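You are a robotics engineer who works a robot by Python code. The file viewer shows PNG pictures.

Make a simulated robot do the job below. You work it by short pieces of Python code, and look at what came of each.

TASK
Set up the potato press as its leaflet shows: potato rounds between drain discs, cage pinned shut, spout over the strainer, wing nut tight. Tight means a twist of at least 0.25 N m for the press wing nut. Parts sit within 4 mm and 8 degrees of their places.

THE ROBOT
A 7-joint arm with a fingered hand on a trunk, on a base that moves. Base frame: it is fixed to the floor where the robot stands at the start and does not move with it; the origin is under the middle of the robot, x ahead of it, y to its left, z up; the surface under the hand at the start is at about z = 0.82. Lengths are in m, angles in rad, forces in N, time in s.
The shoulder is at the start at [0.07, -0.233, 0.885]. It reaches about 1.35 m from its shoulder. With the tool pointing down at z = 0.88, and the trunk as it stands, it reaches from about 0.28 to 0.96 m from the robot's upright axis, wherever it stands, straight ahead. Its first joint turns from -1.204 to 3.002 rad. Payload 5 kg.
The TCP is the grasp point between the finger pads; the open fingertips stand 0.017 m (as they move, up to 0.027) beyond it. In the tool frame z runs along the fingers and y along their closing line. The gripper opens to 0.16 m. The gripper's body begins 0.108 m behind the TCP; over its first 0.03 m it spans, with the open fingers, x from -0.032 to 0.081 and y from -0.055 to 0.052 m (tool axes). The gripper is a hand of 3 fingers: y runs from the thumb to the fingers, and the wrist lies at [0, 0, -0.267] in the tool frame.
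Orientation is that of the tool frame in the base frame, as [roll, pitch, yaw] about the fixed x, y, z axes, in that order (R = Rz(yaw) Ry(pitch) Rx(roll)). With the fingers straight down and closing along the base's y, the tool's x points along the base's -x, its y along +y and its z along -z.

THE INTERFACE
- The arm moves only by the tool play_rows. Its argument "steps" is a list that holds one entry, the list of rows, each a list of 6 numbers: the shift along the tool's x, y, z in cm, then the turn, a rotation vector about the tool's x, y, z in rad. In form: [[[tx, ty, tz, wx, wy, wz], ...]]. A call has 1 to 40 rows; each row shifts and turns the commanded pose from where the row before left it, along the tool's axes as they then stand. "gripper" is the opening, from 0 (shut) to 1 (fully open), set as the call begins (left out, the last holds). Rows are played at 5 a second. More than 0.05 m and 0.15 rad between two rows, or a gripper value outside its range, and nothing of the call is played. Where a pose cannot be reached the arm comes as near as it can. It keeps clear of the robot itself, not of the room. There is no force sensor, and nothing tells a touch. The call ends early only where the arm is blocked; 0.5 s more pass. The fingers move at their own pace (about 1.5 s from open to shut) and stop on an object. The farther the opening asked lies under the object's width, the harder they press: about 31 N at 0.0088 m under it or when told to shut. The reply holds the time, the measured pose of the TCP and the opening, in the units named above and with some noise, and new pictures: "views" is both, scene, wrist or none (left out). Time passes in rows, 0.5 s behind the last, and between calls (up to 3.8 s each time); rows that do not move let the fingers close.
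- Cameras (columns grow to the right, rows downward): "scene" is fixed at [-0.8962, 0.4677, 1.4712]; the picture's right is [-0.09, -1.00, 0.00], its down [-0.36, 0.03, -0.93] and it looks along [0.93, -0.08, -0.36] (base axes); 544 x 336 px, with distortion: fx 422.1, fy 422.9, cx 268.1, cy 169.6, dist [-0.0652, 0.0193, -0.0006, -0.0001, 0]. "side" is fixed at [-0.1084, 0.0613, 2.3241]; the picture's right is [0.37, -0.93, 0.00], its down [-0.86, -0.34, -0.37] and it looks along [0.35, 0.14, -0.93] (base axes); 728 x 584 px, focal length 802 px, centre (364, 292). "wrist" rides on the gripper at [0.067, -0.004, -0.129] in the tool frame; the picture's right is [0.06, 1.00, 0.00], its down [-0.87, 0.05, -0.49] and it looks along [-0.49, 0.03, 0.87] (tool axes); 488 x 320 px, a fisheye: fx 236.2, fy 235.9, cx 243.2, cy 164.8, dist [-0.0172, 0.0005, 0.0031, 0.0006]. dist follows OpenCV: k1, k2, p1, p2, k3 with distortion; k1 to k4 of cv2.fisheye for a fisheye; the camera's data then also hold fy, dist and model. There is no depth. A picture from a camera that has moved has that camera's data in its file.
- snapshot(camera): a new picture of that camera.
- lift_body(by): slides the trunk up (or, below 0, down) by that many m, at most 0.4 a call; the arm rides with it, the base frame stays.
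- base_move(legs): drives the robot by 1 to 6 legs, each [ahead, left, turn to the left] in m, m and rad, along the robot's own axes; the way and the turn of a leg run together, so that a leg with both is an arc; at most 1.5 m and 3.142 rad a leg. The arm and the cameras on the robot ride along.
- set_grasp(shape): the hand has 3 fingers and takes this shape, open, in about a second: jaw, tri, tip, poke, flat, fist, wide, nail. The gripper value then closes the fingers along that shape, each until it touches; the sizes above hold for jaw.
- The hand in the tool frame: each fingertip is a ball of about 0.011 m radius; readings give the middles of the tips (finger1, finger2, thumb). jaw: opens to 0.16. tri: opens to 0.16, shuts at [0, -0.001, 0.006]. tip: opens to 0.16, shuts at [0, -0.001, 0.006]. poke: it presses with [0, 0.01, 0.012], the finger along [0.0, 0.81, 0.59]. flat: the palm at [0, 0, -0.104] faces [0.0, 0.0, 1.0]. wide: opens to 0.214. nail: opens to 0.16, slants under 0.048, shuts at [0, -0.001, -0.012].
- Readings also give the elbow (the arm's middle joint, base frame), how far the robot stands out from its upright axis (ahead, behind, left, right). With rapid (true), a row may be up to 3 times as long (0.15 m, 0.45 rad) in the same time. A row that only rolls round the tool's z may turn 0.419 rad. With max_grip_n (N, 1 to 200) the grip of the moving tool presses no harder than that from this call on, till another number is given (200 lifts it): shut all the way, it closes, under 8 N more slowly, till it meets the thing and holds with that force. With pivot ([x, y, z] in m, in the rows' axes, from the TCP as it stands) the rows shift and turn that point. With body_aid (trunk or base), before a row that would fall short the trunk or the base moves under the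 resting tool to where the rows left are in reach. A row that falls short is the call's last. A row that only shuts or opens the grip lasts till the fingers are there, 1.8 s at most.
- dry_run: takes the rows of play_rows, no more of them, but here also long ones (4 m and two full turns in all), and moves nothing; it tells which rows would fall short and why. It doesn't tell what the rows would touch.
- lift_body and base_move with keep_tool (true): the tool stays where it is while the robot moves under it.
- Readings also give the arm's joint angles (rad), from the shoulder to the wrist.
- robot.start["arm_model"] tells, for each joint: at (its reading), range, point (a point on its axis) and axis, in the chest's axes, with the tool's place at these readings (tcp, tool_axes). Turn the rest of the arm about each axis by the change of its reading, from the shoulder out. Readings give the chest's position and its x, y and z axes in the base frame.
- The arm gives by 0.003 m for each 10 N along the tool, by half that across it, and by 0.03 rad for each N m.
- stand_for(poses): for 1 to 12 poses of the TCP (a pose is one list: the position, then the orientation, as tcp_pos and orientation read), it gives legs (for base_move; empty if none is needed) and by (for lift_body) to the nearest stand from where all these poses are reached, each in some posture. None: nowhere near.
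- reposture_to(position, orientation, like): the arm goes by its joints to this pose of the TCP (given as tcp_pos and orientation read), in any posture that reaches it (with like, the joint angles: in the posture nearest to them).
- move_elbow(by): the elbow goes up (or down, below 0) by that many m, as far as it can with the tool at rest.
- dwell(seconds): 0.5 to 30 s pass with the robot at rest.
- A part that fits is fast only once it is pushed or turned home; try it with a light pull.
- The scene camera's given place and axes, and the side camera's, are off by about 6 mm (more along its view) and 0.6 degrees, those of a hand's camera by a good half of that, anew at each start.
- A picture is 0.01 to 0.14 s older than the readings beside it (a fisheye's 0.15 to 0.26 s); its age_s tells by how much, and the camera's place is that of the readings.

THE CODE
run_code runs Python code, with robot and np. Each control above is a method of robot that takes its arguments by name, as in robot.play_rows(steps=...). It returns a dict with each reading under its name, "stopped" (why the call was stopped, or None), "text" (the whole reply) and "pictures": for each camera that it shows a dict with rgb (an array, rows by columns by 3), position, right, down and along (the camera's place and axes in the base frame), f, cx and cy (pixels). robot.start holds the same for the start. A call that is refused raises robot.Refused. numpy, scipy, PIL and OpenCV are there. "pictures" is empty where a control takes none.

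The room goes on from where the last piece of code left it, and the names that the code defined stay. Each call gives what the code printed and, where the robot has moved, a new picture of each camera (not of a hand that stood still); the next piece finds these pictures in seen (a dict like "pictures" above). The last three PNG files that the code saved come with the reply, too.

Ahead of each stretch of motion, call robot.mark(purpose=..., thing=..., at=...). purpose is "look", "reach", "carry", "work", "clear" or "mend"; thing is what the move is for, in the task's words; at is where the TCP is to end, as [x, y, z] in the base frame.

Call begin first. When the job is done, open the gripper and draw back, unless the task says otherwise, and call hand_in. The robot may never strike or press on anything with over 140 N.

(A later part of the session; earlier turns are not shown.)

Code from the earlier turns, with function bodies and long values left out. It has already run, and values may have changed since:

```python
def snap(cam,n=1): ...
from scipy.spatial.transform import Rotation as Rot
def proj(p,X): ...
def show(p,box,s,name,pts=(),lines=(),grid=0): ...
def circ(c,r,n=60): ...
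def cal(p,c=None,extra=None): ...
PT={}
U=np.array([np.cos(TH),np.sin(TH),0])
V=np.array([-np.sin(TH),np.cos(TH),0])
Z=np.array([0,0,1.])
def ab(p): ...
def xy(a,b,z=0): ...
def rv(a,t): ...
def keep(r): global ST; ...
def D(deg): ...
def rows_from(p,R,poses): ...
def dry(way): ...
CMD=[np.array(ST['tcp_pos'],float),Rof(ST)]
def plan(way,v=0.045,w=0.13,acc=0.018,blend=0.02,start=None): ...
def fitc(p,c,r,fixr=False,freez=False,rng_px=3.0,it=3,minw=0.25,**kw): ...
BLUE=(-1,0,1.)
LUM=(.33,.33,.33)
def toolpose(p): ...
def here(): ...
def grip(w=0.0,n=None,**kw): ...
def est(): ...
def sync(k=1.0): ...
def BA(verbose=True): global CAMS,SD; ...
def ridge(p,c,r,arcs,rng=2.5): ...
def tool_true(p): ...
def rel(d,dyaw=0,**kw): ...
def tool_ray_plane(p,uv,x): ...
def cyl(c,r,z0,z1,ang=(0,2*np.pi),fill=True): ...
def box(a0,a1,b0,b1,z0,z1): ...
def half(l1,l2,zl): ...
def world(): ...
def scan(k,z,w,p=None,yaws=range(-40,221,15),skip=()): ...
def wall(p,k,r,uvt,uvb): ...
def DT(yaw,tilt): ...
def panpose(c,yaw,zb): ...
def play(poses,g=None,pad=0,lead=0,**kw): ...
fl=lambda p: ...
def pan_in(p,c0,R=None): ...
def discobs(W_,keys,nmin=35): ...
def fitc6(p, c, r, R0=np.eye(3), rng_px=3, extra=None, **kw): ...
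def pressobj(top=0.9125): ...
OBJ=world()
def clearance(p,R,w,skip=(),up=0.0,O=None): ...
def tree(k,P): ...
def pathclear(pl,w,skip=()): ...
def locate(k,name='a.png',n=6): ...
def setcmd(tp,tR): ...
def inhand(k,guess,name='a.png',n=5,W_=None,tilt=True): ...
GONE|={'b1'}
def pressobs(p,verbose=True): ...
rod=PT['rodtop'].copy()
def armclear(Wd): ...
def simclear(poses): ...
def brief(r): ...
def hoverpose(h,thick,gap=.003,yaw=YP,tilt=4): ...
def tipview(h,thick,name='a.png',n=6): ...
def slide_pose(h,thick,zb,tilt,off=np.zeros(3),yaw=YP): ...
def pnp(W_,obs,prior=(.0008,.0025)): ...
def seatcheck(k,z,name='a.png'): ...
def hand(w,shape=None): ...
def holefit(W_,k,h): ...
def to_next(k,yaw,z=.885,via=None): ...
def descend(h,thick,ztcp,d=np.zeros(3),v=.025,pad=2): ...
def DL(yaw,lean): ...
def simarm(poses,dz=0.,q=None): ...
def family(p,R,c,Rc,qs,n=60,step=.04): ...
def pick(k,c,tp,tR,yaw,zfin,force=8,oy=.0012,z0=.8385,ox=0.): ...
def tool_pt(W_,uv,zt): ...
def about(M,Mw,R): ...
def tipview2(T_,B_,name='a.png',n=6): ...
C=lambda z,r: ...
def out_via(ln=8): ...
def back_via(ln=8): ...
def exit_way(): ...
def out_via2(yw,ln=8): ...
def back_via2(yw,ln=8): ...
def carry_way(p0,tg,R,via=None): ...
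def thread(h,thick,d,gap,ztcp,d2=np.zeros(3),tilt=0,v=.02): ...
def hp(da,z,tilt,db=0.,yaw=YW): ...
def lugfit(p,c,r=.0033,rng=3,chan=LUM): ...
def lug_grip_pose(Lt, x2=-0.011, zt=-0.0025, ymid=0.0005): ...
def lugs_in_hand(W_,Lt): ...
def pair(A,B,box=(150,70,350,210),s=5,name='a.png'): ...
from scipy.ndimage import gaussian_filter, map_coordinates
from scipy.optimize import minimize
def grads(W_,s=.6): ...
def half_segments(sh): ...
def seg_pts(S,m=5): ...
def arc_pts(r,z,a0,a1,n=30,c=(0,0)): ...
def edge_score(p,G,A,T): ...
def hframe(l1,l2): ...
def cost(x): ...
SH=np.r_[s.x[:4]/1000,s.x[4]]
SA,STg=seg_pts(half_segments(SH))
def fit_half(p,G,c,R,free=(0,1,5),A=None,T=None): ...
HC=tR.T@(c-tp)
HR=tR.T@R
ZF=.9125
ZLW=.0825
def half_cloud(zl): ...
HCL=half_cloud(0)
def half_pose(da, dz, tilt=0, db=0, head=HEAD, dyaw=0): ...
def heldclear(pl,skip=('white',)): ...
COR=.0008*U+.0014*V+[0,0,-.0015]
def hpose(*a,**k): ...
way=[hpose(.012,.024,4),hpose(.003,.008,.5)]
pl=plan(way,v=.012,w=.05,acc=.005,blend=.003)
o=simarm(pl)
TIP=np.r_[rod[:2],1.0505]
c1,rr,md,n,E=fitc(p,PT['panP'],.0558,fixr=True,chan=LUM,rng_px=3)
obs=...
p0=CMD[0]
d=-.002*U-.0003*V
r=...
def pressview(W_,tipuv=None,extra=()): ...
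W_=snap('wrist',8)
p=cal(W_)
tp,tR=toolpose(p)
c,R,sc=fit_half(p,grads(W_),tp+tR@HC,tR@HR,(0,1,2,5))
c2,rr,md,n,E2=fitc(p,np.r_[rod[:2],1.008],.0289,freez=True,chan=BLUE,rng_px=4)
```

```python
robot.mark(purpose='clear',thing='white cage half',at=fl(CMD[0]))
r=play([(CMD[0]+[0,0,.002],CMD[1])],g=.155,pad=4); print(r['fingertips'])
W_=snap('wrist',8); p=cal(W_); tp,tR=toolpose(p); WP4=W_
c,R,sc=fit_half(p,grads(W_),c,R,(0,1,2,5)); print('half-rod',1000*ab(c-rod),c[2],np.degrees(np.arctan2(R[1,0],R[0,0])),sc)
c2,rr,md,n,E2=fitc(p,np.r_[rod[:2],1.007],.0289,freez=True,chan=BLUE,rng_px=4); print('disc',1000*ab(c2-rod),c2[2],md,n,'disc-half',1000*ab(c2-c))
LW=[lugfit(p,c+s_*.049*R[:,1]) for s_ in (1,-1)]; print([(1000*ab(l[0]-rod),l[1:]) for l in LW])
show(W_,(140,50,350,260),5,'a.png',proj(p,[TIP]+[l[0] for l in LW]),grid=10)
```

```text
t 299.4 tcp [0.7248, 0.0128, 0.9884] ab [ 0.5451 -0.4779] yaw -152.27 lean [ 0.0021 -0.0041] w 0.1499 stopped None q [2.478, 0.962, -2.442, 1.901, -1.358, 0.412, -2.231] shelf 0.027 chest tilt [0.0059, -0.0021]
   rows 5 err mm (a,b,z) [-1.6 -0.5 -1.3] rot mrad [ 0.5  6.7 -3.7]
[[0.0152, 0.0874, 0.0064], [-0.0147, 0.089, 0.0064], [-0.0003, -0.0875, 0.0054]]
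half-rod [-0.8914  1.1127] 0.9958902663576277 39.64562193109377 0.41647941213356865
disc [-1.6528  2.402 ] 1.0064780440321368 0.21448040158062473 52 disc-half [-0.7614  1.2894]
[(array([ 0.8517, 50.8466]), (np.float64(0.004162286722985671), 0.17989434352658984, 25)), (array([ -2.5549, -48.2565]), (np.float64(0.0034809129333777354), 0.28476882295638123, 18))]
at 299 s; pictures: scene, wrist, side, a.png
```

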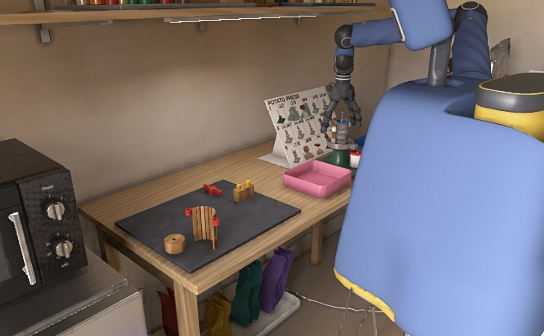

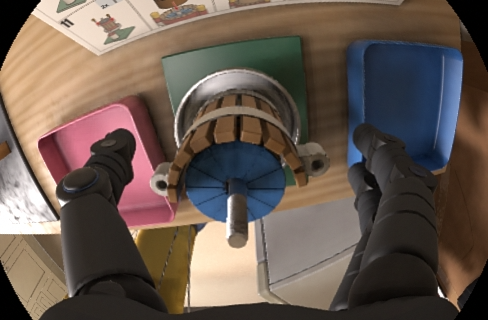

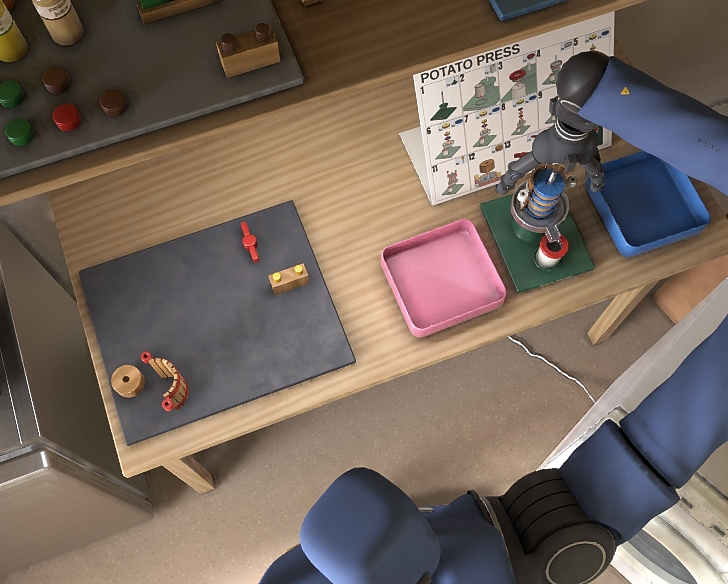

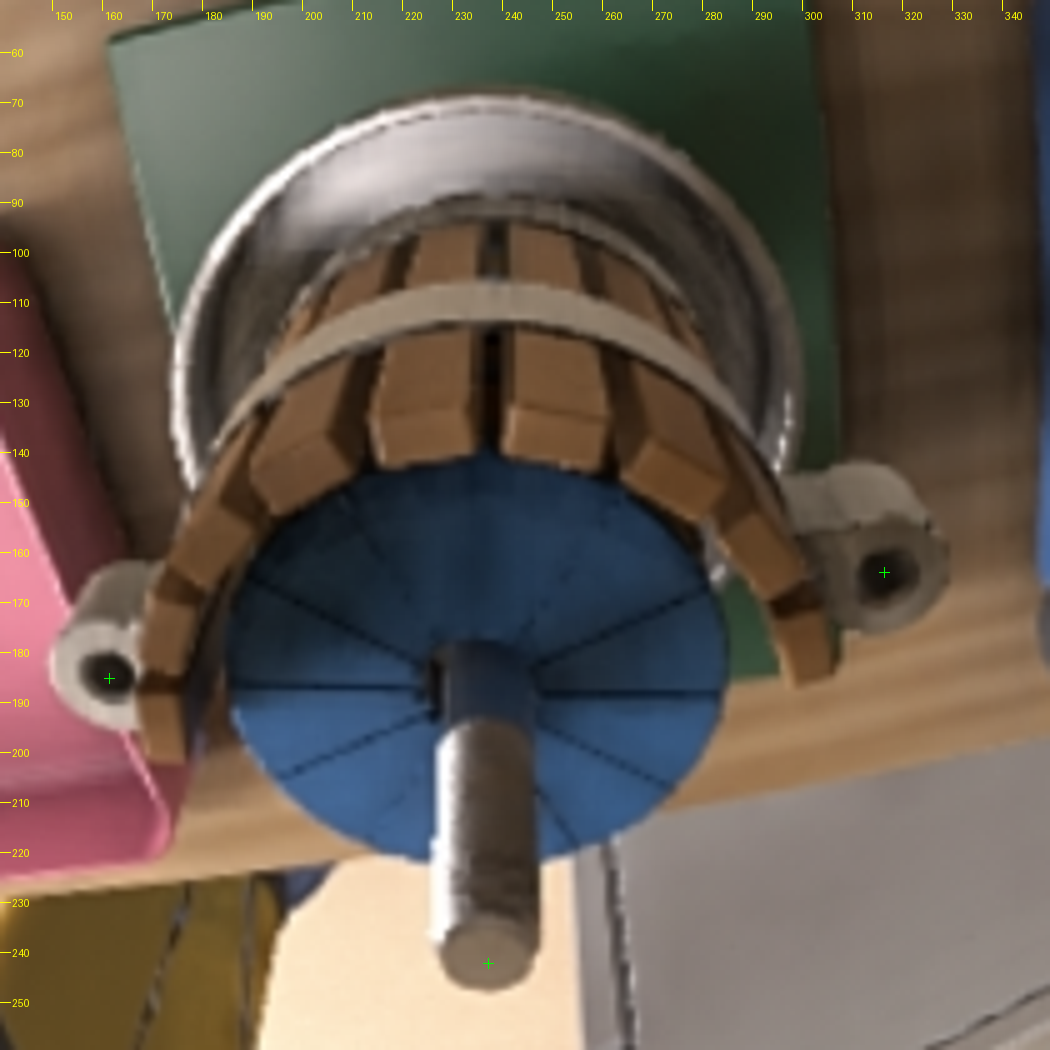

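```python
WPc=np.r_[rod[:2],ZF+ZLW]; WPR=rv(Z,np.radians(39.65)); OBJ['whiteP']=WPc+HCL@WPR.T; OBJ.update(pressobj(1.008)); sync(.7)
RL=[np.r_[PT['rl1'][:2],.931],np.r_[PT['rl2'][:2],.931]]; RC=(RL[0]+RL[1])/2; d=RL[1]-RL[0]; yw_r=np.degrees(np.arctan2(-d[0],d[1]))%360; print(yw_r,ab(RC))
Rg=D(yw_r-12.5); P=np.r_[RC[:2],.968]-Rg@np.array([-.0105,-.004,0])
p0=CMD[0]
way=[(p0-.03*U+[0,0,.022],DL(208,2)),(xy(.455,-.465,1.035),D(205)),(xy(.445,-.33,1.035),D(190)),(xy(.45,.2,1.0),D(135)),(P+[0,0,.015]-.01*V,Rg),(P,Rg)]
pl=plan(way,blend=.012); o=simarm(pl); pc=pathclear(pl,.15); print(len(pl),np.round([x[0] for x in o],3),o[-1][1]); print(pc)
if min(x[0] for x in o)>=.011 and min(c[0] for c in pc)>.007:
    robot.mark(purpose='reach',thing='red cage half',at=fl(np.r_[P[:2],.927]))
    r=play(pl,pad=2)
    W_=snap('wrist',6); p=cal(W_); tp,tR=toolpose(p); RHV=W_
    L=[lugfit(p,l,rng=5) for l in RL]; print(L); Lt=[tR.T@(l[0]-tp) for l in L]; print(np.round(np.array(Lt)*1000,1),np.linalg.norm(Lt[0]-Lt[1]))
    show(W_,(130,50,360,200),5,'a.png',proj(p,[l[0] for l in L]),grid=10)
```

```text
139.41293127053484 [0.4532 0.3274]
22 [0.03  0.046 0.072 0.084 0.092 0.099 0.103 0.105 0.107 0.108 0.109 0.109 0.109 0.109 0.108 0.104 0.1   0.096 0.091 0.087 0.083 0.079] [ 2.2116 -0.1669 -1.8044  1.8515 -1.0545  0.5115  0.4904]
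[(0.0112, 'whiteP'), (0.0107, 'whiteP'), (0.0305, 'whiteP'), (0.0641, 'whiteP'), (0.0675, 'stack'), (0.0774, 'stack'), (0.1015, 'stack'), (0.1295, 'whiteP'), (0.1418, 'pink'), (0.139, 'pink'), (0.1361, 'pink'), (0.1319, 'pin2'), (0.1213, 'pin2'), (0.118, 'pin1'), (0.1145, 'pin1'), (0.1167, 'pin1'), (0.1267, 'pin1'), (0.1234, 'red'), (0.0859, 'red'), (0.0536, 'red'), (0.0404, 'red'), (0.032, 'red')]
t 304.7 tcp [0.1179, 0.5364, 0.9675] ab [0.4479 0.3178] yaw 126.77 lean [0.0005 0.0004] w 0.1557 stopped None q [2.208, -0.157, -1.801, 1.862, -1.059, 0.499, 0.494] shelf 0.079 chest tilt [0.0033, 0.0021]
   rows 24 err mm (a,b,z) [-0.4  0.5 -0.5] rot mrad [-0.1 -0.6 -2.5]
[(array([0.1476, 0.5842, 0.931 ]), np.float64(0.0037003220223967128), 0.10677218660150578, 29), (array([0.0833, 0.5107, 0.931 ]), np.float64(0.004029769863622137), 0.18981391889739632, 28)]
[[-21.6 -51.2  37.2]
 [ -0.9  44.3  37. ]] 0.09769958962375758
at 305 s; pictures: scene, wrist, side, a.png
```

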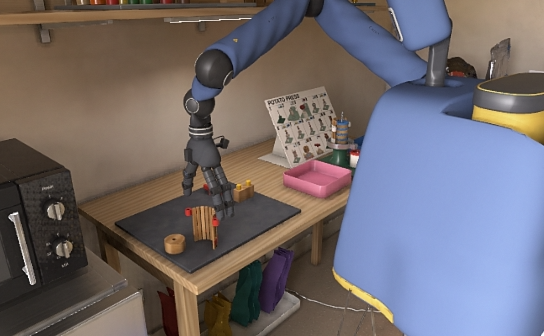

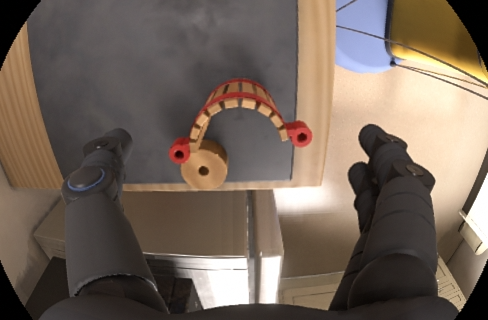

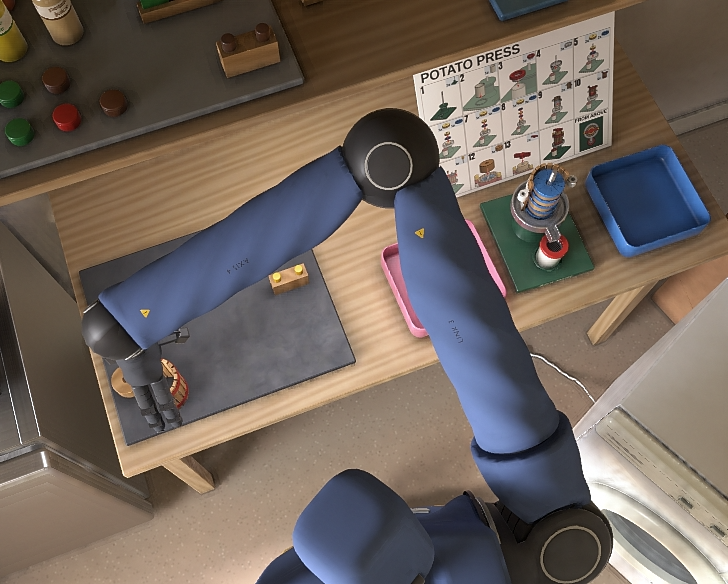

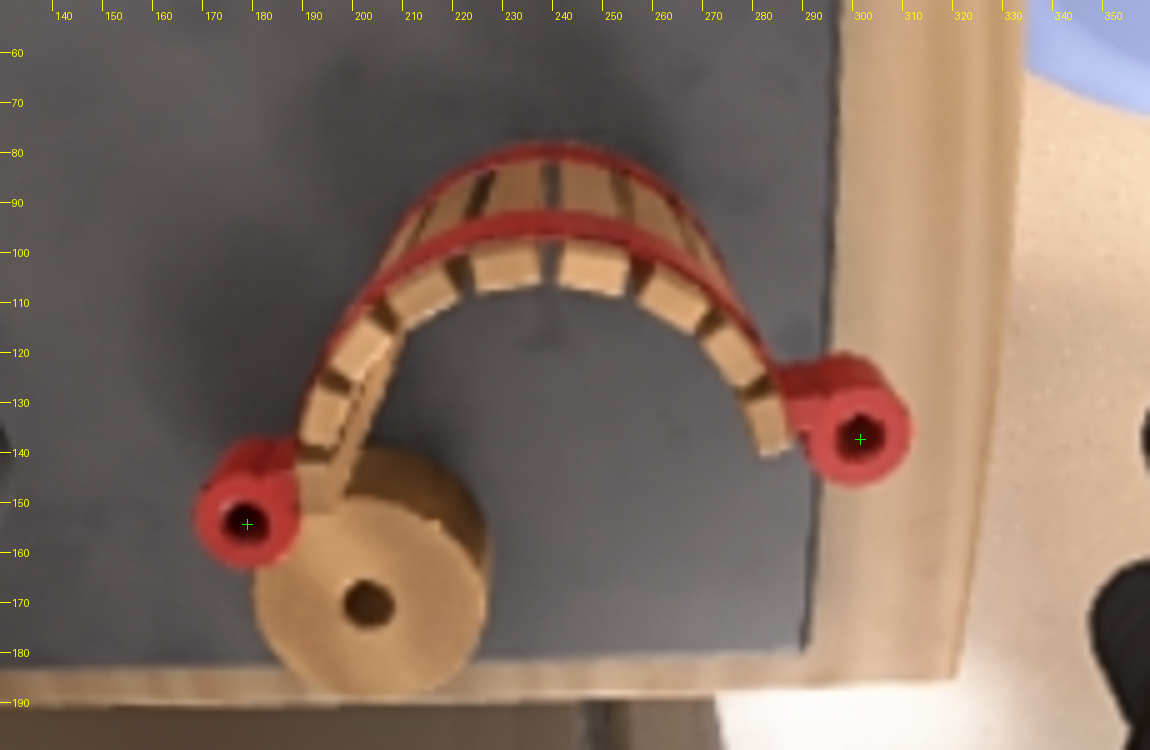

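```python
RL=[l[0] for l in L]; c,R=hframe(*RL); c[2]=.9135
c,R,sc=fit_half(p,grads(W_),c,R,(0,1,2,5)); print(c,np.degrees(np.arctan2(R[1,0],R[0,0])),sc,'lugs in half frame',[(1000*R.T@(l-c)).round(1) for l in RL])
OBJ['red']=c+half_cloud(.0175)@R.T
def lug_grip_pose2(Lt,x1=-.0215,y2=.0435,zt=-.0005):
    d=Lt[1]-Lt[0]; a_now=np.arctan2(d[0],d[1]); a_w=np.arcsin(-x1/np.hypot(d[0],d[1])); dR=rv(Z,-(a_now-a_w))
    return np.r_[Lt[1][:2],(Lt[0][2]+Lt[1][2])/2]-dR@np.array([0,y2,zt]),dR
dp,dR=lug_grip_pose2(Lt); print(dp,[(1000*dR.T@(l-dp)).round(1) for l in Lt])
P=CMD[0]+tR@dp; Rg=CMD[1]@dR
pl=plan([(np.r_[P[:2],CMD[0][2]-.012],Rg),(P,Rg)],v=.016,w=.1,acc=.006,blend=.003); print(pathclear(pl,.112))
r=play(pl,g=.112,pad=2,max_grip_n=7); print(r['fingertips'])
W_=snap('wrist',6); p=cal(W_); tp,tR=toolpose(p); L=[lugfit(p,l,rng=4) for l in RL]; Lt=[tR.T@(l[0]-tp) for l in L]; print(np.round(np.array(Lt)*1000,1),np.linalg.norm(Lt[0]-Lt[1]))
show(W_,(120,60,380,230),4.5,'a.png',proj(p,[l[0] for l in L]),grid=10)
```

```text
[0.1159 0.5473 0.9146] -40.956126387528144 0.4795573164725163 lugs in half frame [array([-0.3, 48.7, 16.4]), array([ -0.6, -49. ,  16.4])]
[-0.0005  0.0008  0.0376] [array([-21.5, -51.8,  -0.4]), array([ 0. , 43.5, -0.6])]
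[(0.0194, 'red'), (0.0124, 'red'), (0.0057, 'red'), (0.0043, 'red'), (0.004, 'red')]
t 307.2 tcp [0.1175, 0.5367, 0.9308] ab [0.4478 0.3183] yaw 126.43 lean [0.0001 0.0026] w 0.1116 stopped None q [2.159, -0.173, -1.827, 1.873, -1.047, 0.442, 0.51] shelf 0.059 chest tilt [0.0034, 0.0021]
   rows 7 err mm (a,b,z) [0.2 0.4 0.4] rot mrad [ 1.8 -1.8  0.8]
[[0.0147, 0.0661, 0.0075], [-0.0146, 0.0647, 0.0069], [0.0, -0.0681, 0.0046]]
[[-20.1 -52.7  -0.1]
 [  1.7  41.2  -0.2]] 0.09644882971039714
at 307 s; pictures: scene, wrist, side, a.png
```

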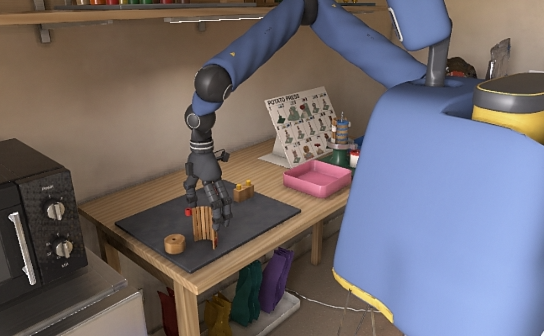

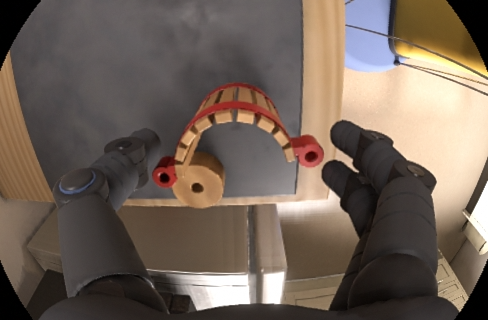

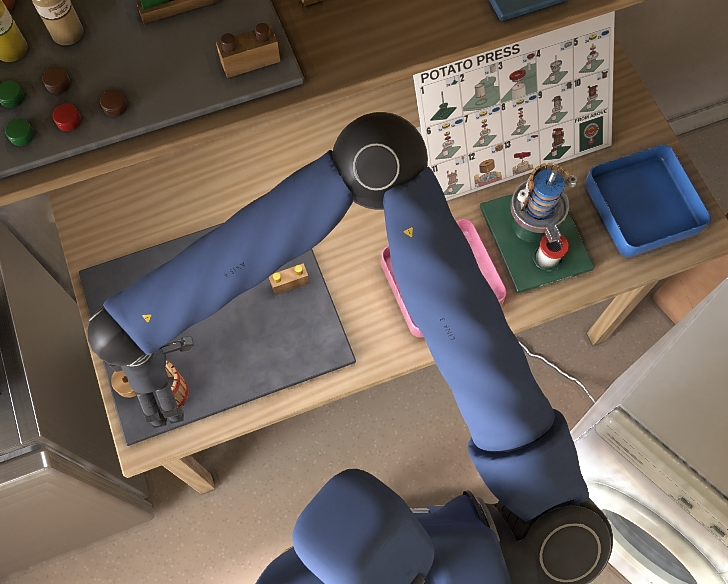

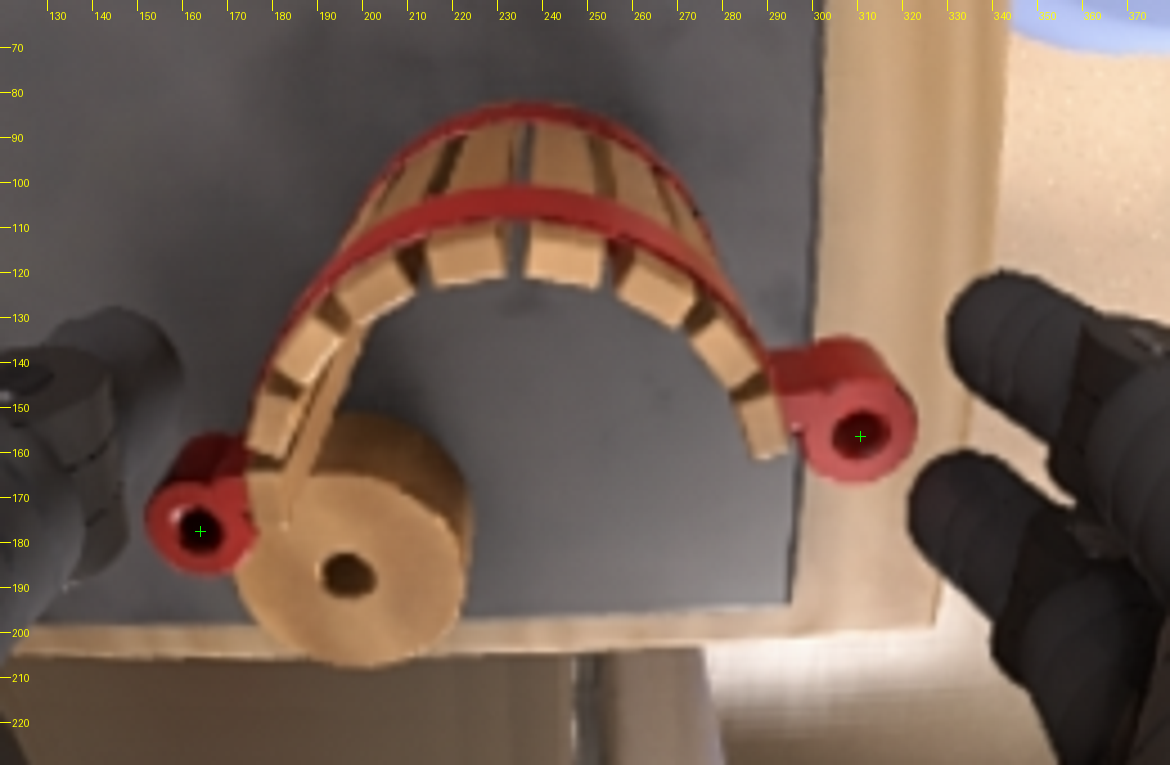

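```python
c,R,sc=fit_half(p,grads(W_),c,R,(0,1,2,5)); ct=tR.T@(c-tp); Rt=tR.T@R
ZRL=.0175
Lt=[ct+Rt@np.array([0,s_*.049,ZRL]) for s_ in (1,-1)]; print(ct*1000,np.round(np.array(Lt)*1000,1),sc)
dp,dR=lug_grip_pose2(Lt); print(dp*1000,np.degrees(Rot.from_matrix(dR).as_rotvec()))
r=play([(CMD[0]+tR@dp,CMD[1]@dR)],pad=0)
r=play([],g=.078,pad=6,max_grip_n=7); print(r['fingertips'])
W_=snap('wrist',6); p=cal(W_); tp,tR=toolpose(p); RG0=W_
c,R,sc=fit_half(p,grads(W_),c,R,(0,1,2,5)); ct=tR.T@(c-tp); Rt=tR.T@R; print(ct*1000,np.round(np.array([ct+Rt@np.array([0,s_*.049,ZRL]) for s_ in (1,-1)])*1000,1),sc)
show(W_,(150,70,350,210),6,'a.png',lines=[proj(p,c+np.array(s_)@R.T) for s_ in half_segments(SH)],grid=10)
```

```text
[-9.6011 -5.8232 17.7694] [[-20.8 -53.5   0.3]
 [  1.5  41.9   0.2]] 0.47303316118286887
[ 1.1291 -1.6208  0.7695] [ 0.      0.     -0.5096]
t 308.0 tcp [0.1192, 0.5363, 0.9298] ab [0.4488 0.3168] yaw 127.06 lean [-0.0011  0.0004] w 0.1116 stopped None q [2.159, -0.171, -1.829, 1.873, -1.045, 0.442, 0.499] shelf 0.059 chest tilt [0.0035, 0.0021]
   rows 1 err mm (a,b,z) [-0.3  0.2  0.2] rot mrad [1.1 0.5 2.9]
t 310.4 tcp [0.1192, 0.5363, 0.9297] ab [0.4488 0.3168] yaw 126.94 lean [-0.0011  0.0004] w 0.0805 stopped None q [2.159, -0.171, -1.829, 1.873, -1.045, 0.442, 0.499] shelf 0.059 chest tilt [0.0034, 0.0021]
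   rows 6 err mm (a,b,z) [-0.3  0.2  0.1] rot mrad [1.1 0.5 0.9]
[[0.0145, 0.0452, 0.0062], [-0.015, 0.0486, 0.0056], [-0.0006, -0.0564, 0.0054]]
[-10.9263  -7.9884  16.3374] [[-18.4 -56.4  -1.2]
 [ -3.6  40.5  -1.1]] 0.3243459288954895
at 310 s; pictures: scene, wrist, side, a.png
```

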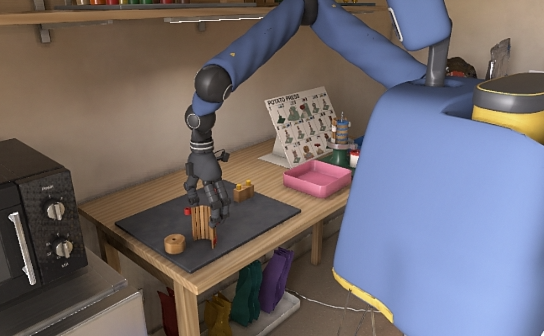

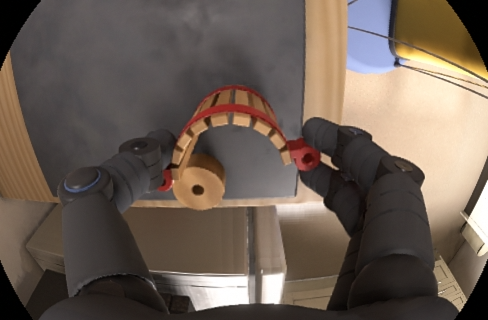

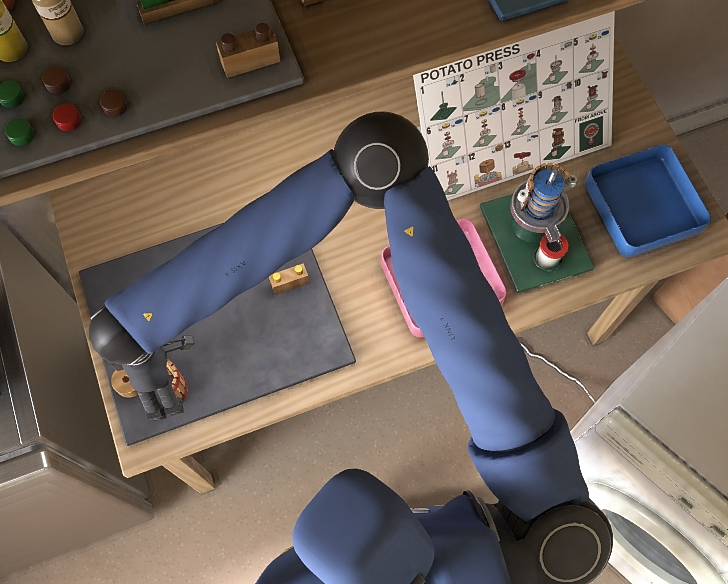

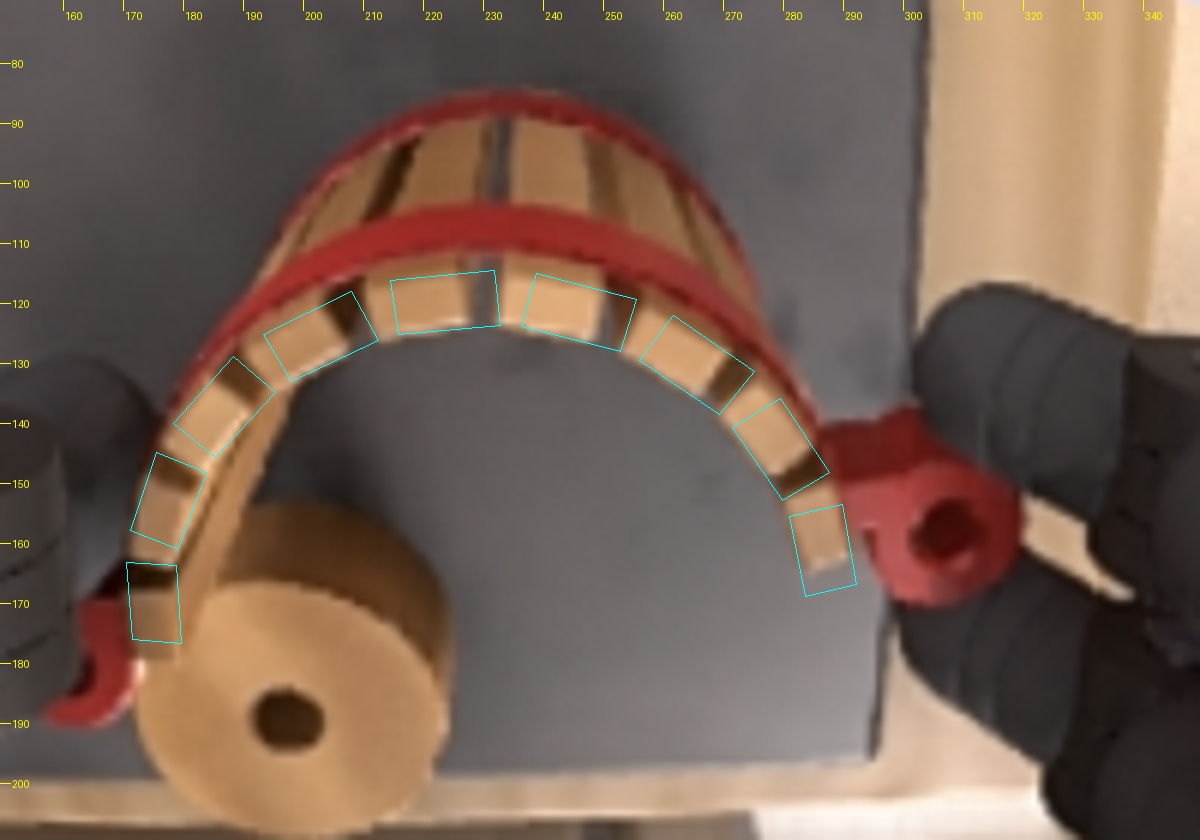

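```python
robot.mark(purpose='carry',thing='red cage half',at=fl(np.r_[rod[:2],1.012]))
r=rel([0,0,.007],v=.0035,acc=.0035,pad=2); print(r['fingertips'])
W_=snap('wrist',8); RG1=W_; pair(RG0,RG1,name='b.png')
def multi_half(p,G,c,R,free=(0,1,2,5),**k):
    res=[fit_half(p,G,c+R@np.array([dx,dy,0]),R@rv(Z,np.radians(a)),free,**k) for a in (-4,0,4) for dx,dy in ((0,0),(0,.002),(0,-.002))]; return max(res,key=lambda x:x[2])
for Wv in (RG0,RG1):
    p=cal(Wv); tp,tR=toolpose(p); G=grads(Wv)
    c,R,sc=multi_half(p,G,tp+tR@ct,tR@Rt); ct_=tR.T@(c-tp); Rt_=tR.T@R
    print(ct_*1000,np.degrees(np.arctan2(Rt_[1,0],Rt_[0,0])),np.round(np.array([ct_+Rt_@np.array([0,s_*.049,ZRL]) for s_ in (1,-1)])*1000,1),sc)
show(W_,(150,70,350,210),6,'a.png',lines=[proj(p,c+np.array(s_)@R.T) for s_ in half_segments(SH)]+[proj(p,c+arc_pts(.039,-.065,-70,70)[0]@R.T)],grid=10)
```

```text
t 311.3 tcp [0.1206, 0.5361, 0.9373] ab [0.4497 0.3157] yaw 126.94 lean [-0.0011  0.0004] w 0.0804 stopped None q [2.173, -0.169, -1.831, 1.871, -1.038, 0.456, 0.499] shelf 0.064 chest tilt [0.0034, 0.0022]
   rows 4 err mm (a,b,z) [ 0.6 -0.9  0.7] rot mrad [1.1 0.5 0.9]
[[0.0145, 0.0452, 0.0062], [-0.015, 0.0486, 0.0056], [-0.0006, -0.0564, 0.0054]]
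[-10.9554  -7.9764  16.2036] -13.168070104361218 [[-22.2 -55.7  -1.3]
 [  0.2  39.8  -1.3]] 0.4654926249620078
[-10.7273  -7.8981  16.1513] -13.191239060457864 [[-21.9 -55.6  -1.4]
 [  0.4  39.8  -1.3]] 0.4750170818022339
at 311 s; pictures: scene, wrist, side, b.png, a.png
```

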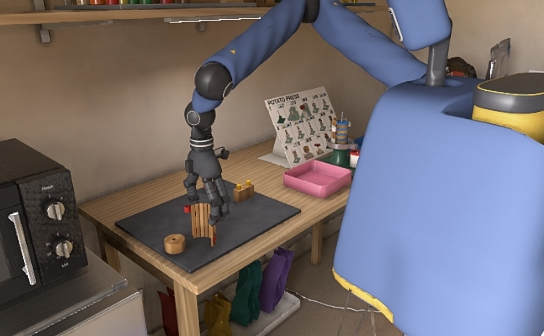

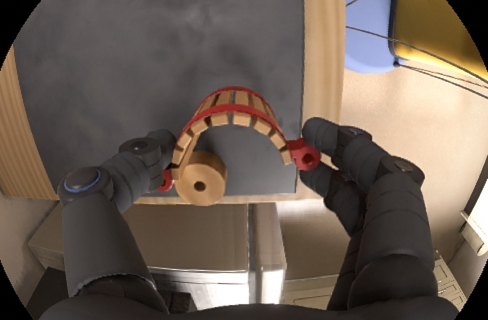

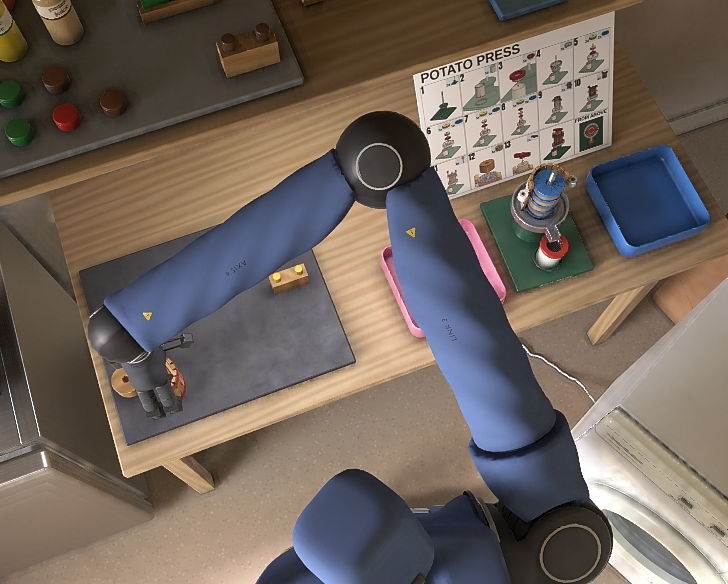

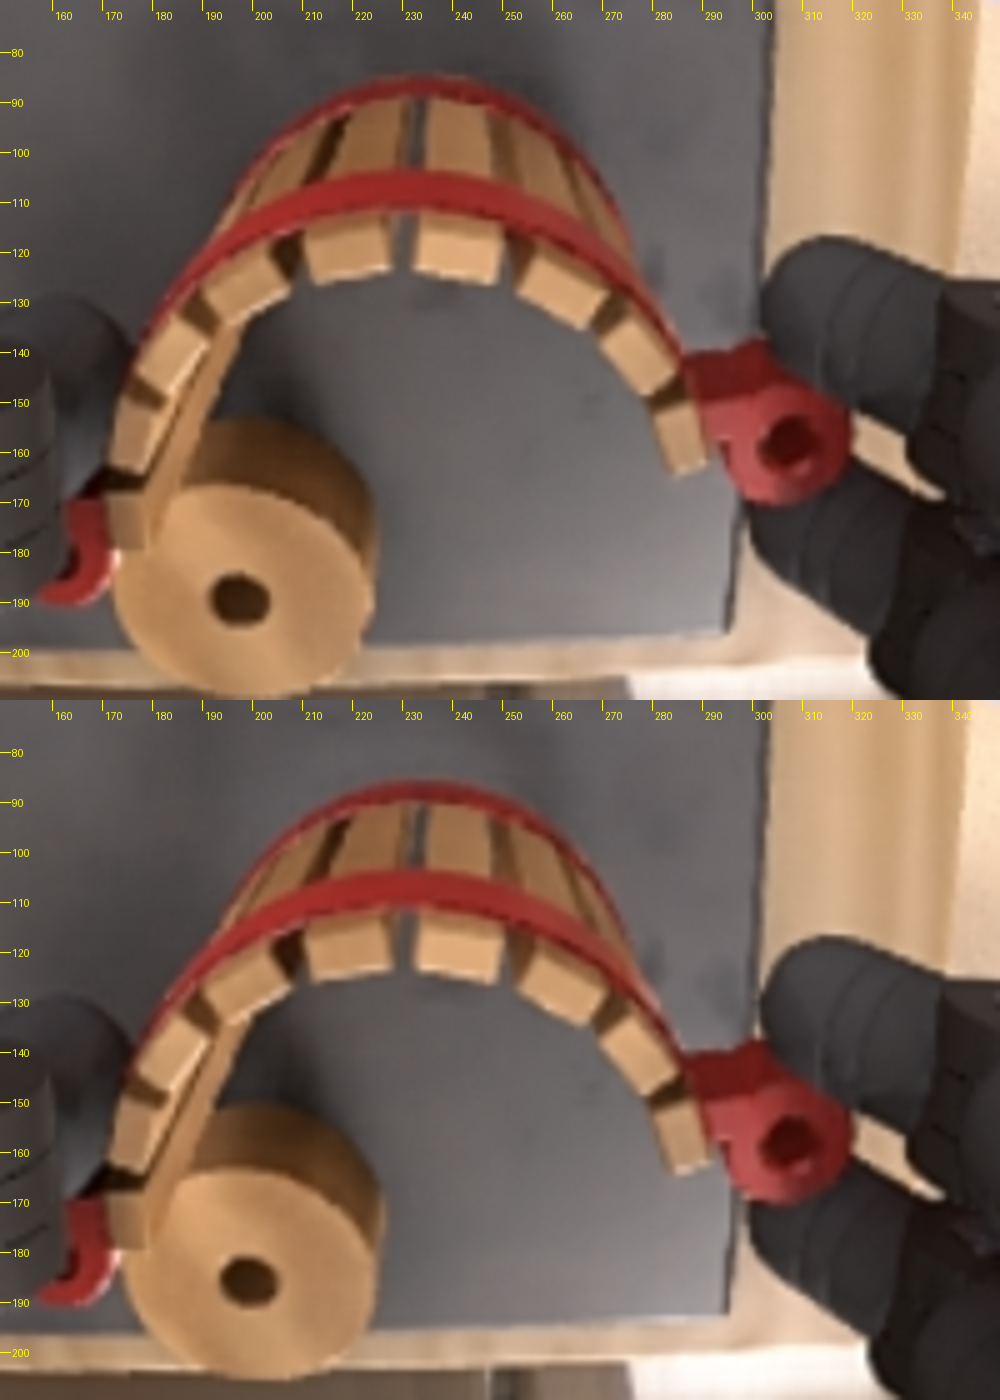

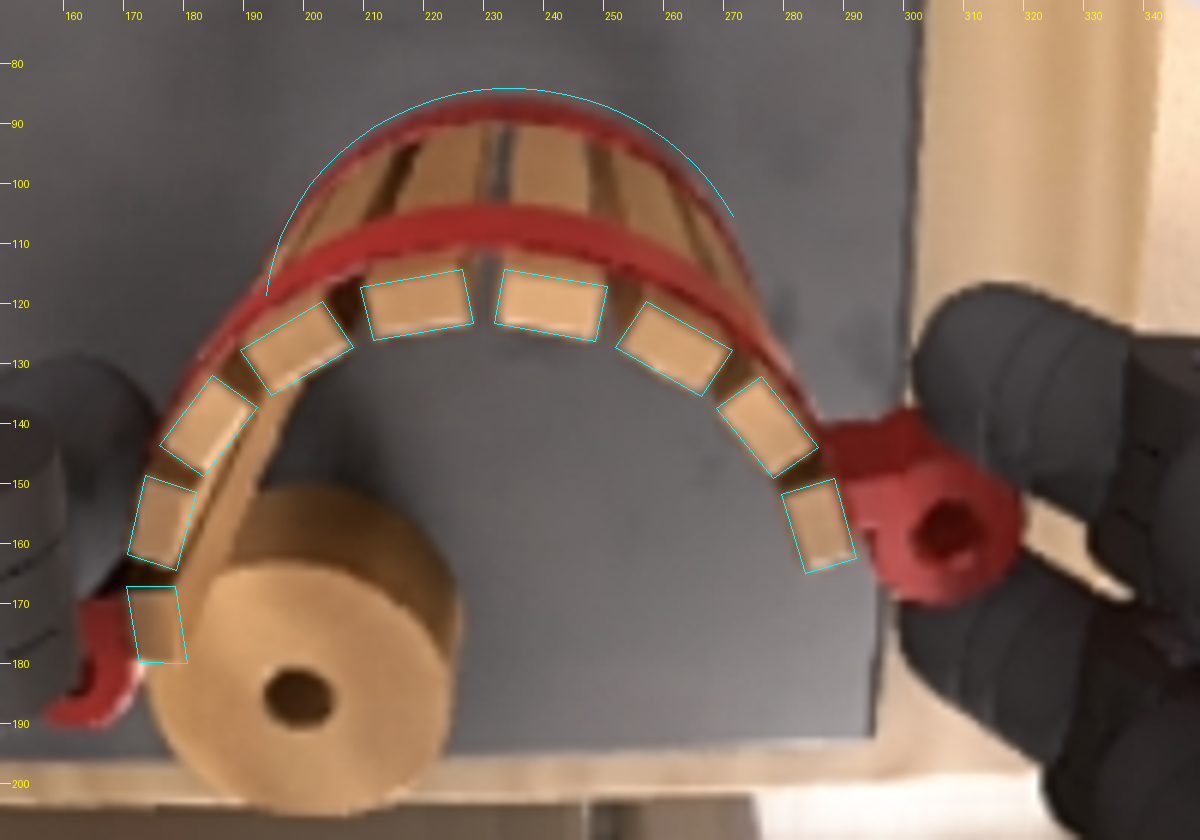

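```python
def grads(W_,s=.6):
    I=np.log(W_['f32']+25); return [gaussian_filter(I[...,k],s,order=o) for k in range(3) for o in ((0,1),(1,0))]
def edge_score(p,G,A,T):
    u=proj(p,A); d=proj(p,A+1e-4*T)-u; d/=np.linalg.norm(d,axis=1)[:,None]; q=0
    for k in range(0,len(G),2):
        gx=map_coordinates(G[k],[u[:,1],u[:,0]],order=1,mode='nearest'); gy=map_coordinates(G[k+1],[u[:,1],u[:,0]],order=1,mode='nearest'); q=q+(gx*d[:,1]-gy*d[:,0])**2
    return np.sqrt(np.sqrt(q/(len(G)//2))+.005).mean()
p=cal(RHV); G=grads(RHV); c,R=hframe(*RL); c[2]=.9135; c,R,sc=multi_half(p,G,c,R)
for r_ in (.0385,.039): print(r_,[(round(z,3),round(edge_score(p,G,*(lambda a:(c+a[0]@R.T,a[1]@R.T))(arc_pts(r_,z,-50,50))),2)) for z in np.arange(-.08,-.04,.002)])
p=cal(RG0); G=grads(RG0); tp,tR=toolpose(p); c,R,sc=multi_half(p,G,tp+tR@ct_,tR@Rt_)
for r_ in (.0385,.039): print(r_,[(round(z,3),round(edge_score(p,G,*(lambda a:(c+a[0]@R.T,a[1]@R.T))(arc_pts(r_,z,-50,50))),2)) for z in np.arange(-.08,-.04,.002)])
```

```text
0.0385 [(np.float64(-0.08), np.float64(0.31)), (np.float64(-0.078), np.float64(0.32)), (np.float64(-0.076), np.float64(0.33)), (np.float64(-0.074), np.float64(0.33)), (np.float64(-0.072), np.float64(0.33)), (np.float64(-0.07), np.float64(0.33)), (np.float64(-0.068), np.float64(0.33)), (np.float64(-0.066), np.float64(0.32)), (np.float64(-0.064), np.float64(0.31)), (np.float64(-0.062), np.float64(0.29)), (np.float64(-0.06), np.float64(0.27)), (np.float64(-0.058), np.float64(0.29)), (np.float64(-0.056), np.float64(0.31)), (np.float64(-0.054), np.float64(0.33)), (np.float64(-0.052), np.float64(0.35)), (np.float64(-0.05), np.float64(0.36)), (np.float64(-0.048), np.float64(0.36)), (np.float64(-0.046), np.float64(0.36)), (np.float64(-0.044), np.float64(0.34)), (np.float64(-0.042), np.float64(0.32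))]
0.039 [(np.float64(-0.08), np.float64(0.3)), (np.float64(-0.078), np.float64(0.31)), (np.float64(-0.076), np.float64(0.31)), (np.float64(-0.074), np.float64(0.32)), (np.float64(-0.072), np.float64(0.33)), (np.float64(-0.07), np.float64(0.33)), (np.float64(-0.068), np.float64(0.34)), (np.float64(-0.066), np.float64(0.34)), (np.float64(-0.064), np.float64(0.33)), (np.float64(-0.062), np.float64(0.32)), (np.float64(-0.06), np.float64(0.31)), (np.float64(-0.058), np.float64(0.29)), (np.float64(-0.056), np.float64(0.28)), (np.float64(-0.054), np.float64(0.3)), (np.float64(-0.052), np.float64(0.32)), (np.float64(-0.05), np.float64(0.33)), (np.float64(-0.048), np.float64(0.35)), (np.float64(-0.046), np.float64(0.36)), (np.float64(-0.044), np.float64(0.36)), (np.float64(-0.042), np.float64(0.35))]
0.0385 [(np.float64(-0.08), np.float64(0.22)), (np.float64(-0.078), np.float64(0.24)), (np.float64(-0.076), np.float64(0.26)), (np.float64(-0.074), np.float64(0.28)), (np.float64(-0.072), np.float64(0.3)), (np.float64(-0.07), np.float64(0.31)), (np.float64(-0.068), np.float64(0.33)), (np.float64(-0.066), np.float64(0.34)), (np.float64(-0.064), np.float64(0.34)), (np.float64(-0.062), np.float64(0.34)), (np.float64(-0.06), np.float64(0.33)), (np.float64(-0.058), np.float64(0.31)), (np.float64(-0.056), np.float64(0.28)), (np.float64(-0.054), np.float64(0.29)), (np.float64(-0.052), np.float64(0.32)), (np.float64(-0.05), np.float64(0.34)), (np.float64(-0.048), np.float64(0.35)), (np.float64(-0.046), np.float64(0.37)), (np.float64(-0.044), np.float64(0.37)), (np.float64(-0.042), np.float64(0.34))]
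0.039 [(np.float64(-0.08), np.float64(0.19)), (np.float64(-0.078), np.float64(0.21)), (np.float64(-0.076), np.float64(0.23)), (np.float64(-0.074), np.float64(0.25)), (np.float64(-0.072), np.float64(0.27)), (np.float64(-0.07), np.float64(0.29)), (np.float64(-0.068), np.float64(0.3)), (np.float64(-0.066), np.float64(0.32)), (np.float64(-0.064), np.float64(0.33)), (np.float64(-0.062), np.float64(0.34)), (np.float64(-0.06), np.float64(0.34)), (np.float64(-0.058), np.float64(0.33)), (np.float64(-0.056), np.float64(0.32)), (np.float64(-0.054), np.float64(0.29)), (np.float64(-0.052), np.float64(0.28)), (np.float64(-0.05), np.float64(0.3)), (np.float64(-0.048), np.float64(0.33)), (np.float64(-0.046), np.float64(0.35)), (np.float64(-0.044), np.float64(0.36)), (np.float64(-0.042), np.float64(0.37))]
at 311 s; pictures: none, as the robot has not moved
```

```python
HA,HT=arc_pts(.039,-.067,-55,55,60); A6,T6=np.r_[SA,HA],np.r_[STg,HT]
def held_pose(W_,ct,Rt):
    p=cal(W_); G=grads(W_); tp,tR=toolpose(p)
    c,R,sc=multi_half(p,G,tp+tR@ct,tR@Rt); top=c+R[:,2]*SH[3]
    def f(x):
        R_=R@Rot.from_rotvec([x[0],x[1],0]).as_matrix(); c_=top-R_[:,2]*SH[3]; return -edge_score(p,G,c_+HA@R_.T,HT@R_.T)
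    s=min([minimize(f,[0,a],method='Nelder-Mead',options=dict(initial_simplex=np.array([[0,a],[.004,a],[0,a+.004]]))) for a in (0,.008,.016)],key=lambda s:s.fun+3*np.abs(s.x).sum()*0)
    R=R@Rot.from_rotvec([s.x[0],s.x[1],0]).as_matrix(); c=top-R[:,2]*SH[3]
    c,R,sc=fit_half(p,G,c,R,(0,1,2,5)); ct,Rt=tR.T@(c-tp),tR.T@R
    print('in tool',(ct*1000).round(1),'yaw',round(np.degrees(np.arctan2(Rt[1,0],Rt[0,0])),2),'axis',Rt[:,2].round(4),round(sc,3),round(s.fun,3)); return ct,Rt,p,c,R
HC,HR,p,c,R=held_pose(RG1,ct_,Rt_)
HCL=half_cloud(ZRL); GONE.add('red')
def red_pose(da,dz,tilt=0,db=0,dyaw=0): return half_pose(da,dz,tilt,db,head=39.65+180,dyaw=dyaw)
way=[(CMD[0]+[0,0,.055]-.01*V,rv(Z,np.radians(-2))@CMD[1]),(xy(.455,-.1,1.03),D(62)),red_pose(-.05,.03,1.3,.11,3),red_pose(-.05,.03,1.3,.02),red_pose(-.04,.028,1.3),red_pose(-.025,.024,1)]
pl=plan(way,v=.04,w=.11,acc=.01,blend=.008); o=simarm(pl); hc=heldclear(pl,('red',)); pc=pathclear(pl,.082,('red',)); print(len(pl))
for x,h_,k_,(a,_) in list(zip(o,hc,pc,pl)): print(ab(a).round(3),round(a[2],3),round(x[0],3),x[1][[2,4,6]].round(2),h_,k_)
```

```text
in tool [-11.6  -8.2  16.2] yaw -12.96 axis [ 0.0237  0.0098 -0.9997] 0.464 -0.383
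24
[0.449 0.315] 0.946 0.068 [-1.82 -1.04  0.5 ] (0.0287, 'block') (0.0766, 'block')
[0.449 0.311] 0.966 0.075 [-1.8  -1.06  0.51] (0.0316, 'block') (0.089, 'block')
[0.449 0.3  ] 0.991 0.084 [-1.78 -1.07  0.53] (0.0439, 'block') (0.111, 'block')
[0.45  0.261] 0.996 0.082 [-1.78 -1.09  0.62] (0.0746, 'block') (0.1383, 'block')
[0.45  0.221] 1.0 0.083 [-1.78 -1.1   0.71] (0.1177, 'block') (0.165, 'block')
[0.451 0.181] 1.003 0.086 [-1.79 -1.12  0.8 ] (0.1212, 'holder') (0.1534, 'pin1')
[0.451 0.141] 1.007 0.091 [-1.79 -1.14  0.87] (0.0956, 'holder') (0.1376, 'pin1')
[0.452 0.101] 1.011 0.095 [-1.8  -1.15  0.95] (0.0805, 'holder') (0.1339, 'pin1')
[0.453 0.062] 1.015 0.099 [-1.81 -1.17  1.01] (0.08, 'holder') (0.1347, 'pin1')
[0.453 0.022] 1.018 0.101 [-1.83 -1.19  1.07] (0.0829, 'holder') (0.1396, 'pin2')
[ 0.454 -0.018] 1.022 0.1 [-1.85 -1.21  1.12] (0.0897, 'holder') (0.1514, 'pin2')
[ 0.454 -0.058] 1.026 0.099 [-1.87 -1.24  1.16] (0.0821, 'pink') (0.1499, 'pink')
[ 0.455 -0.097] 1.03 0.097 [-1.9  -1.26  1.19] (0.0656, 'pink') (0.1459, 'pink')
[ 0.458 -0.137] 1.032 0.093 [-1.92 -1.3   1.2 ] (0.0645, 'pink') (0.1463, 'pink')
[ 0.462 -0.177] 1.033 0.089 [-1.96 -1.33  1.2 ] (0.0659, 'pink') (0.1482, 'pink')
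[ 0.465 -0.217] 1.035 0.084 [-1.99 -1.37  1.19] (0.0677, 'pink') (0.1498, 'pink')
[ 0.468 -0.257] 1.037 0.078 [-2.02 -1.41  1.18] (0.0695, 'pink') (0.1176, 'whiteP')
[ 0.472 -0.296] 1.039 0.072 [-2.05 -1.45  1.17] (0.0713, 'pink') (0.0894, 'whiteP')
[ 0.475 -0.336] 1.041 0.065 [-2.11 -1.47  1.16] (0.0455, 'panP') (0.0702, 'whiteP')
[ 0.477 -0.376] 1.041 0.061 [-2.21 -1.47  1.12] (0.0196, 'panP') (0.0498, 'stack')
[ 0.477 -0.416] 1.041 0.058 [-2.31 -1.47  1.04] (0.0154, 'panP') (0.0397, 'stack')
[ 0.48  -0.446] 1.041 0.053 [-2.38 -1.47  0.99] (0.0146, 'panP') (0.0361, 'whiteP')
[ 0.493 -0.46 ] 1.038 0.04 [-2.39 -1.47  0.95] (0.0117, 'panP') (0.0179, 'whiteP')
[ 0.502 -0.461] 1.035 0.03 [-2.39 -1.46  0.94] (0.0094, 'panP') (0.0109, 'whiteP')
at 311 s; pictures: none, as the robot has not moved
```

```python
t=robot.dry_run(steps=[rows_from(CMD[0],CMD[1],pl)])['text']; print(t[:200])
if t.startswith('every row'):
    r=play(pl,pad=2); print(r['fingertips'])
    W_=snap('wrist',8); RP1=W_
    ct,Rt,p,c,R=held_pose(W_,HC,HR)
    show(W_,(140,60,360,260),5,'a.png',proj(p,[TIP]+[WPc+s_*.049*WPR[:,1] for s_ in (1,-1)]),lines=[proj(p,c+np.array(s_)@R.T) for s_ in half_segments(SH)]+[proj(p,WPc+np.array(s_)@WPR.T) for s_ in half_segments(SH)]+[proj(p,c+HA@R.T)],grid=10)
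```

```text
every row is in reach
fingertips at the last pose, as now bent (base frame): [[0.647, 0.031, 1.031], [0.673, 0.047, 1.031], [0.707, -0.054, 1.03]]
t 317.3 tcp [0.6806, -0.0023, 1.038] ab [ 0.5022 -0.4593] yaw 26.73 lean [-0.0079  0.0135] w 0.0782 stopped None q [2.567, 1.014, -2.388, 1.983, -1.454, 0.464, 0.955] shelf 0.033 chest tilt [0.0057, -0.0024]
   rows 26 err mm (a,b,z) [-0.1  1.7  2.6] rot mrad [-0.5 -6.   0.3]
[[0.015, 0.0455, 0.0058], [-0.0155, 0.0474, 0.0074], [-0.0002, -0.0547, 0.0052]]
in tool [-19.4 -10.3  15.8] yaw -2.23 axis [ 0.0613  0.034  -0.9975] 0.386 -0.429
at 317 s; pictures: scene, wrist, side, a.png
```

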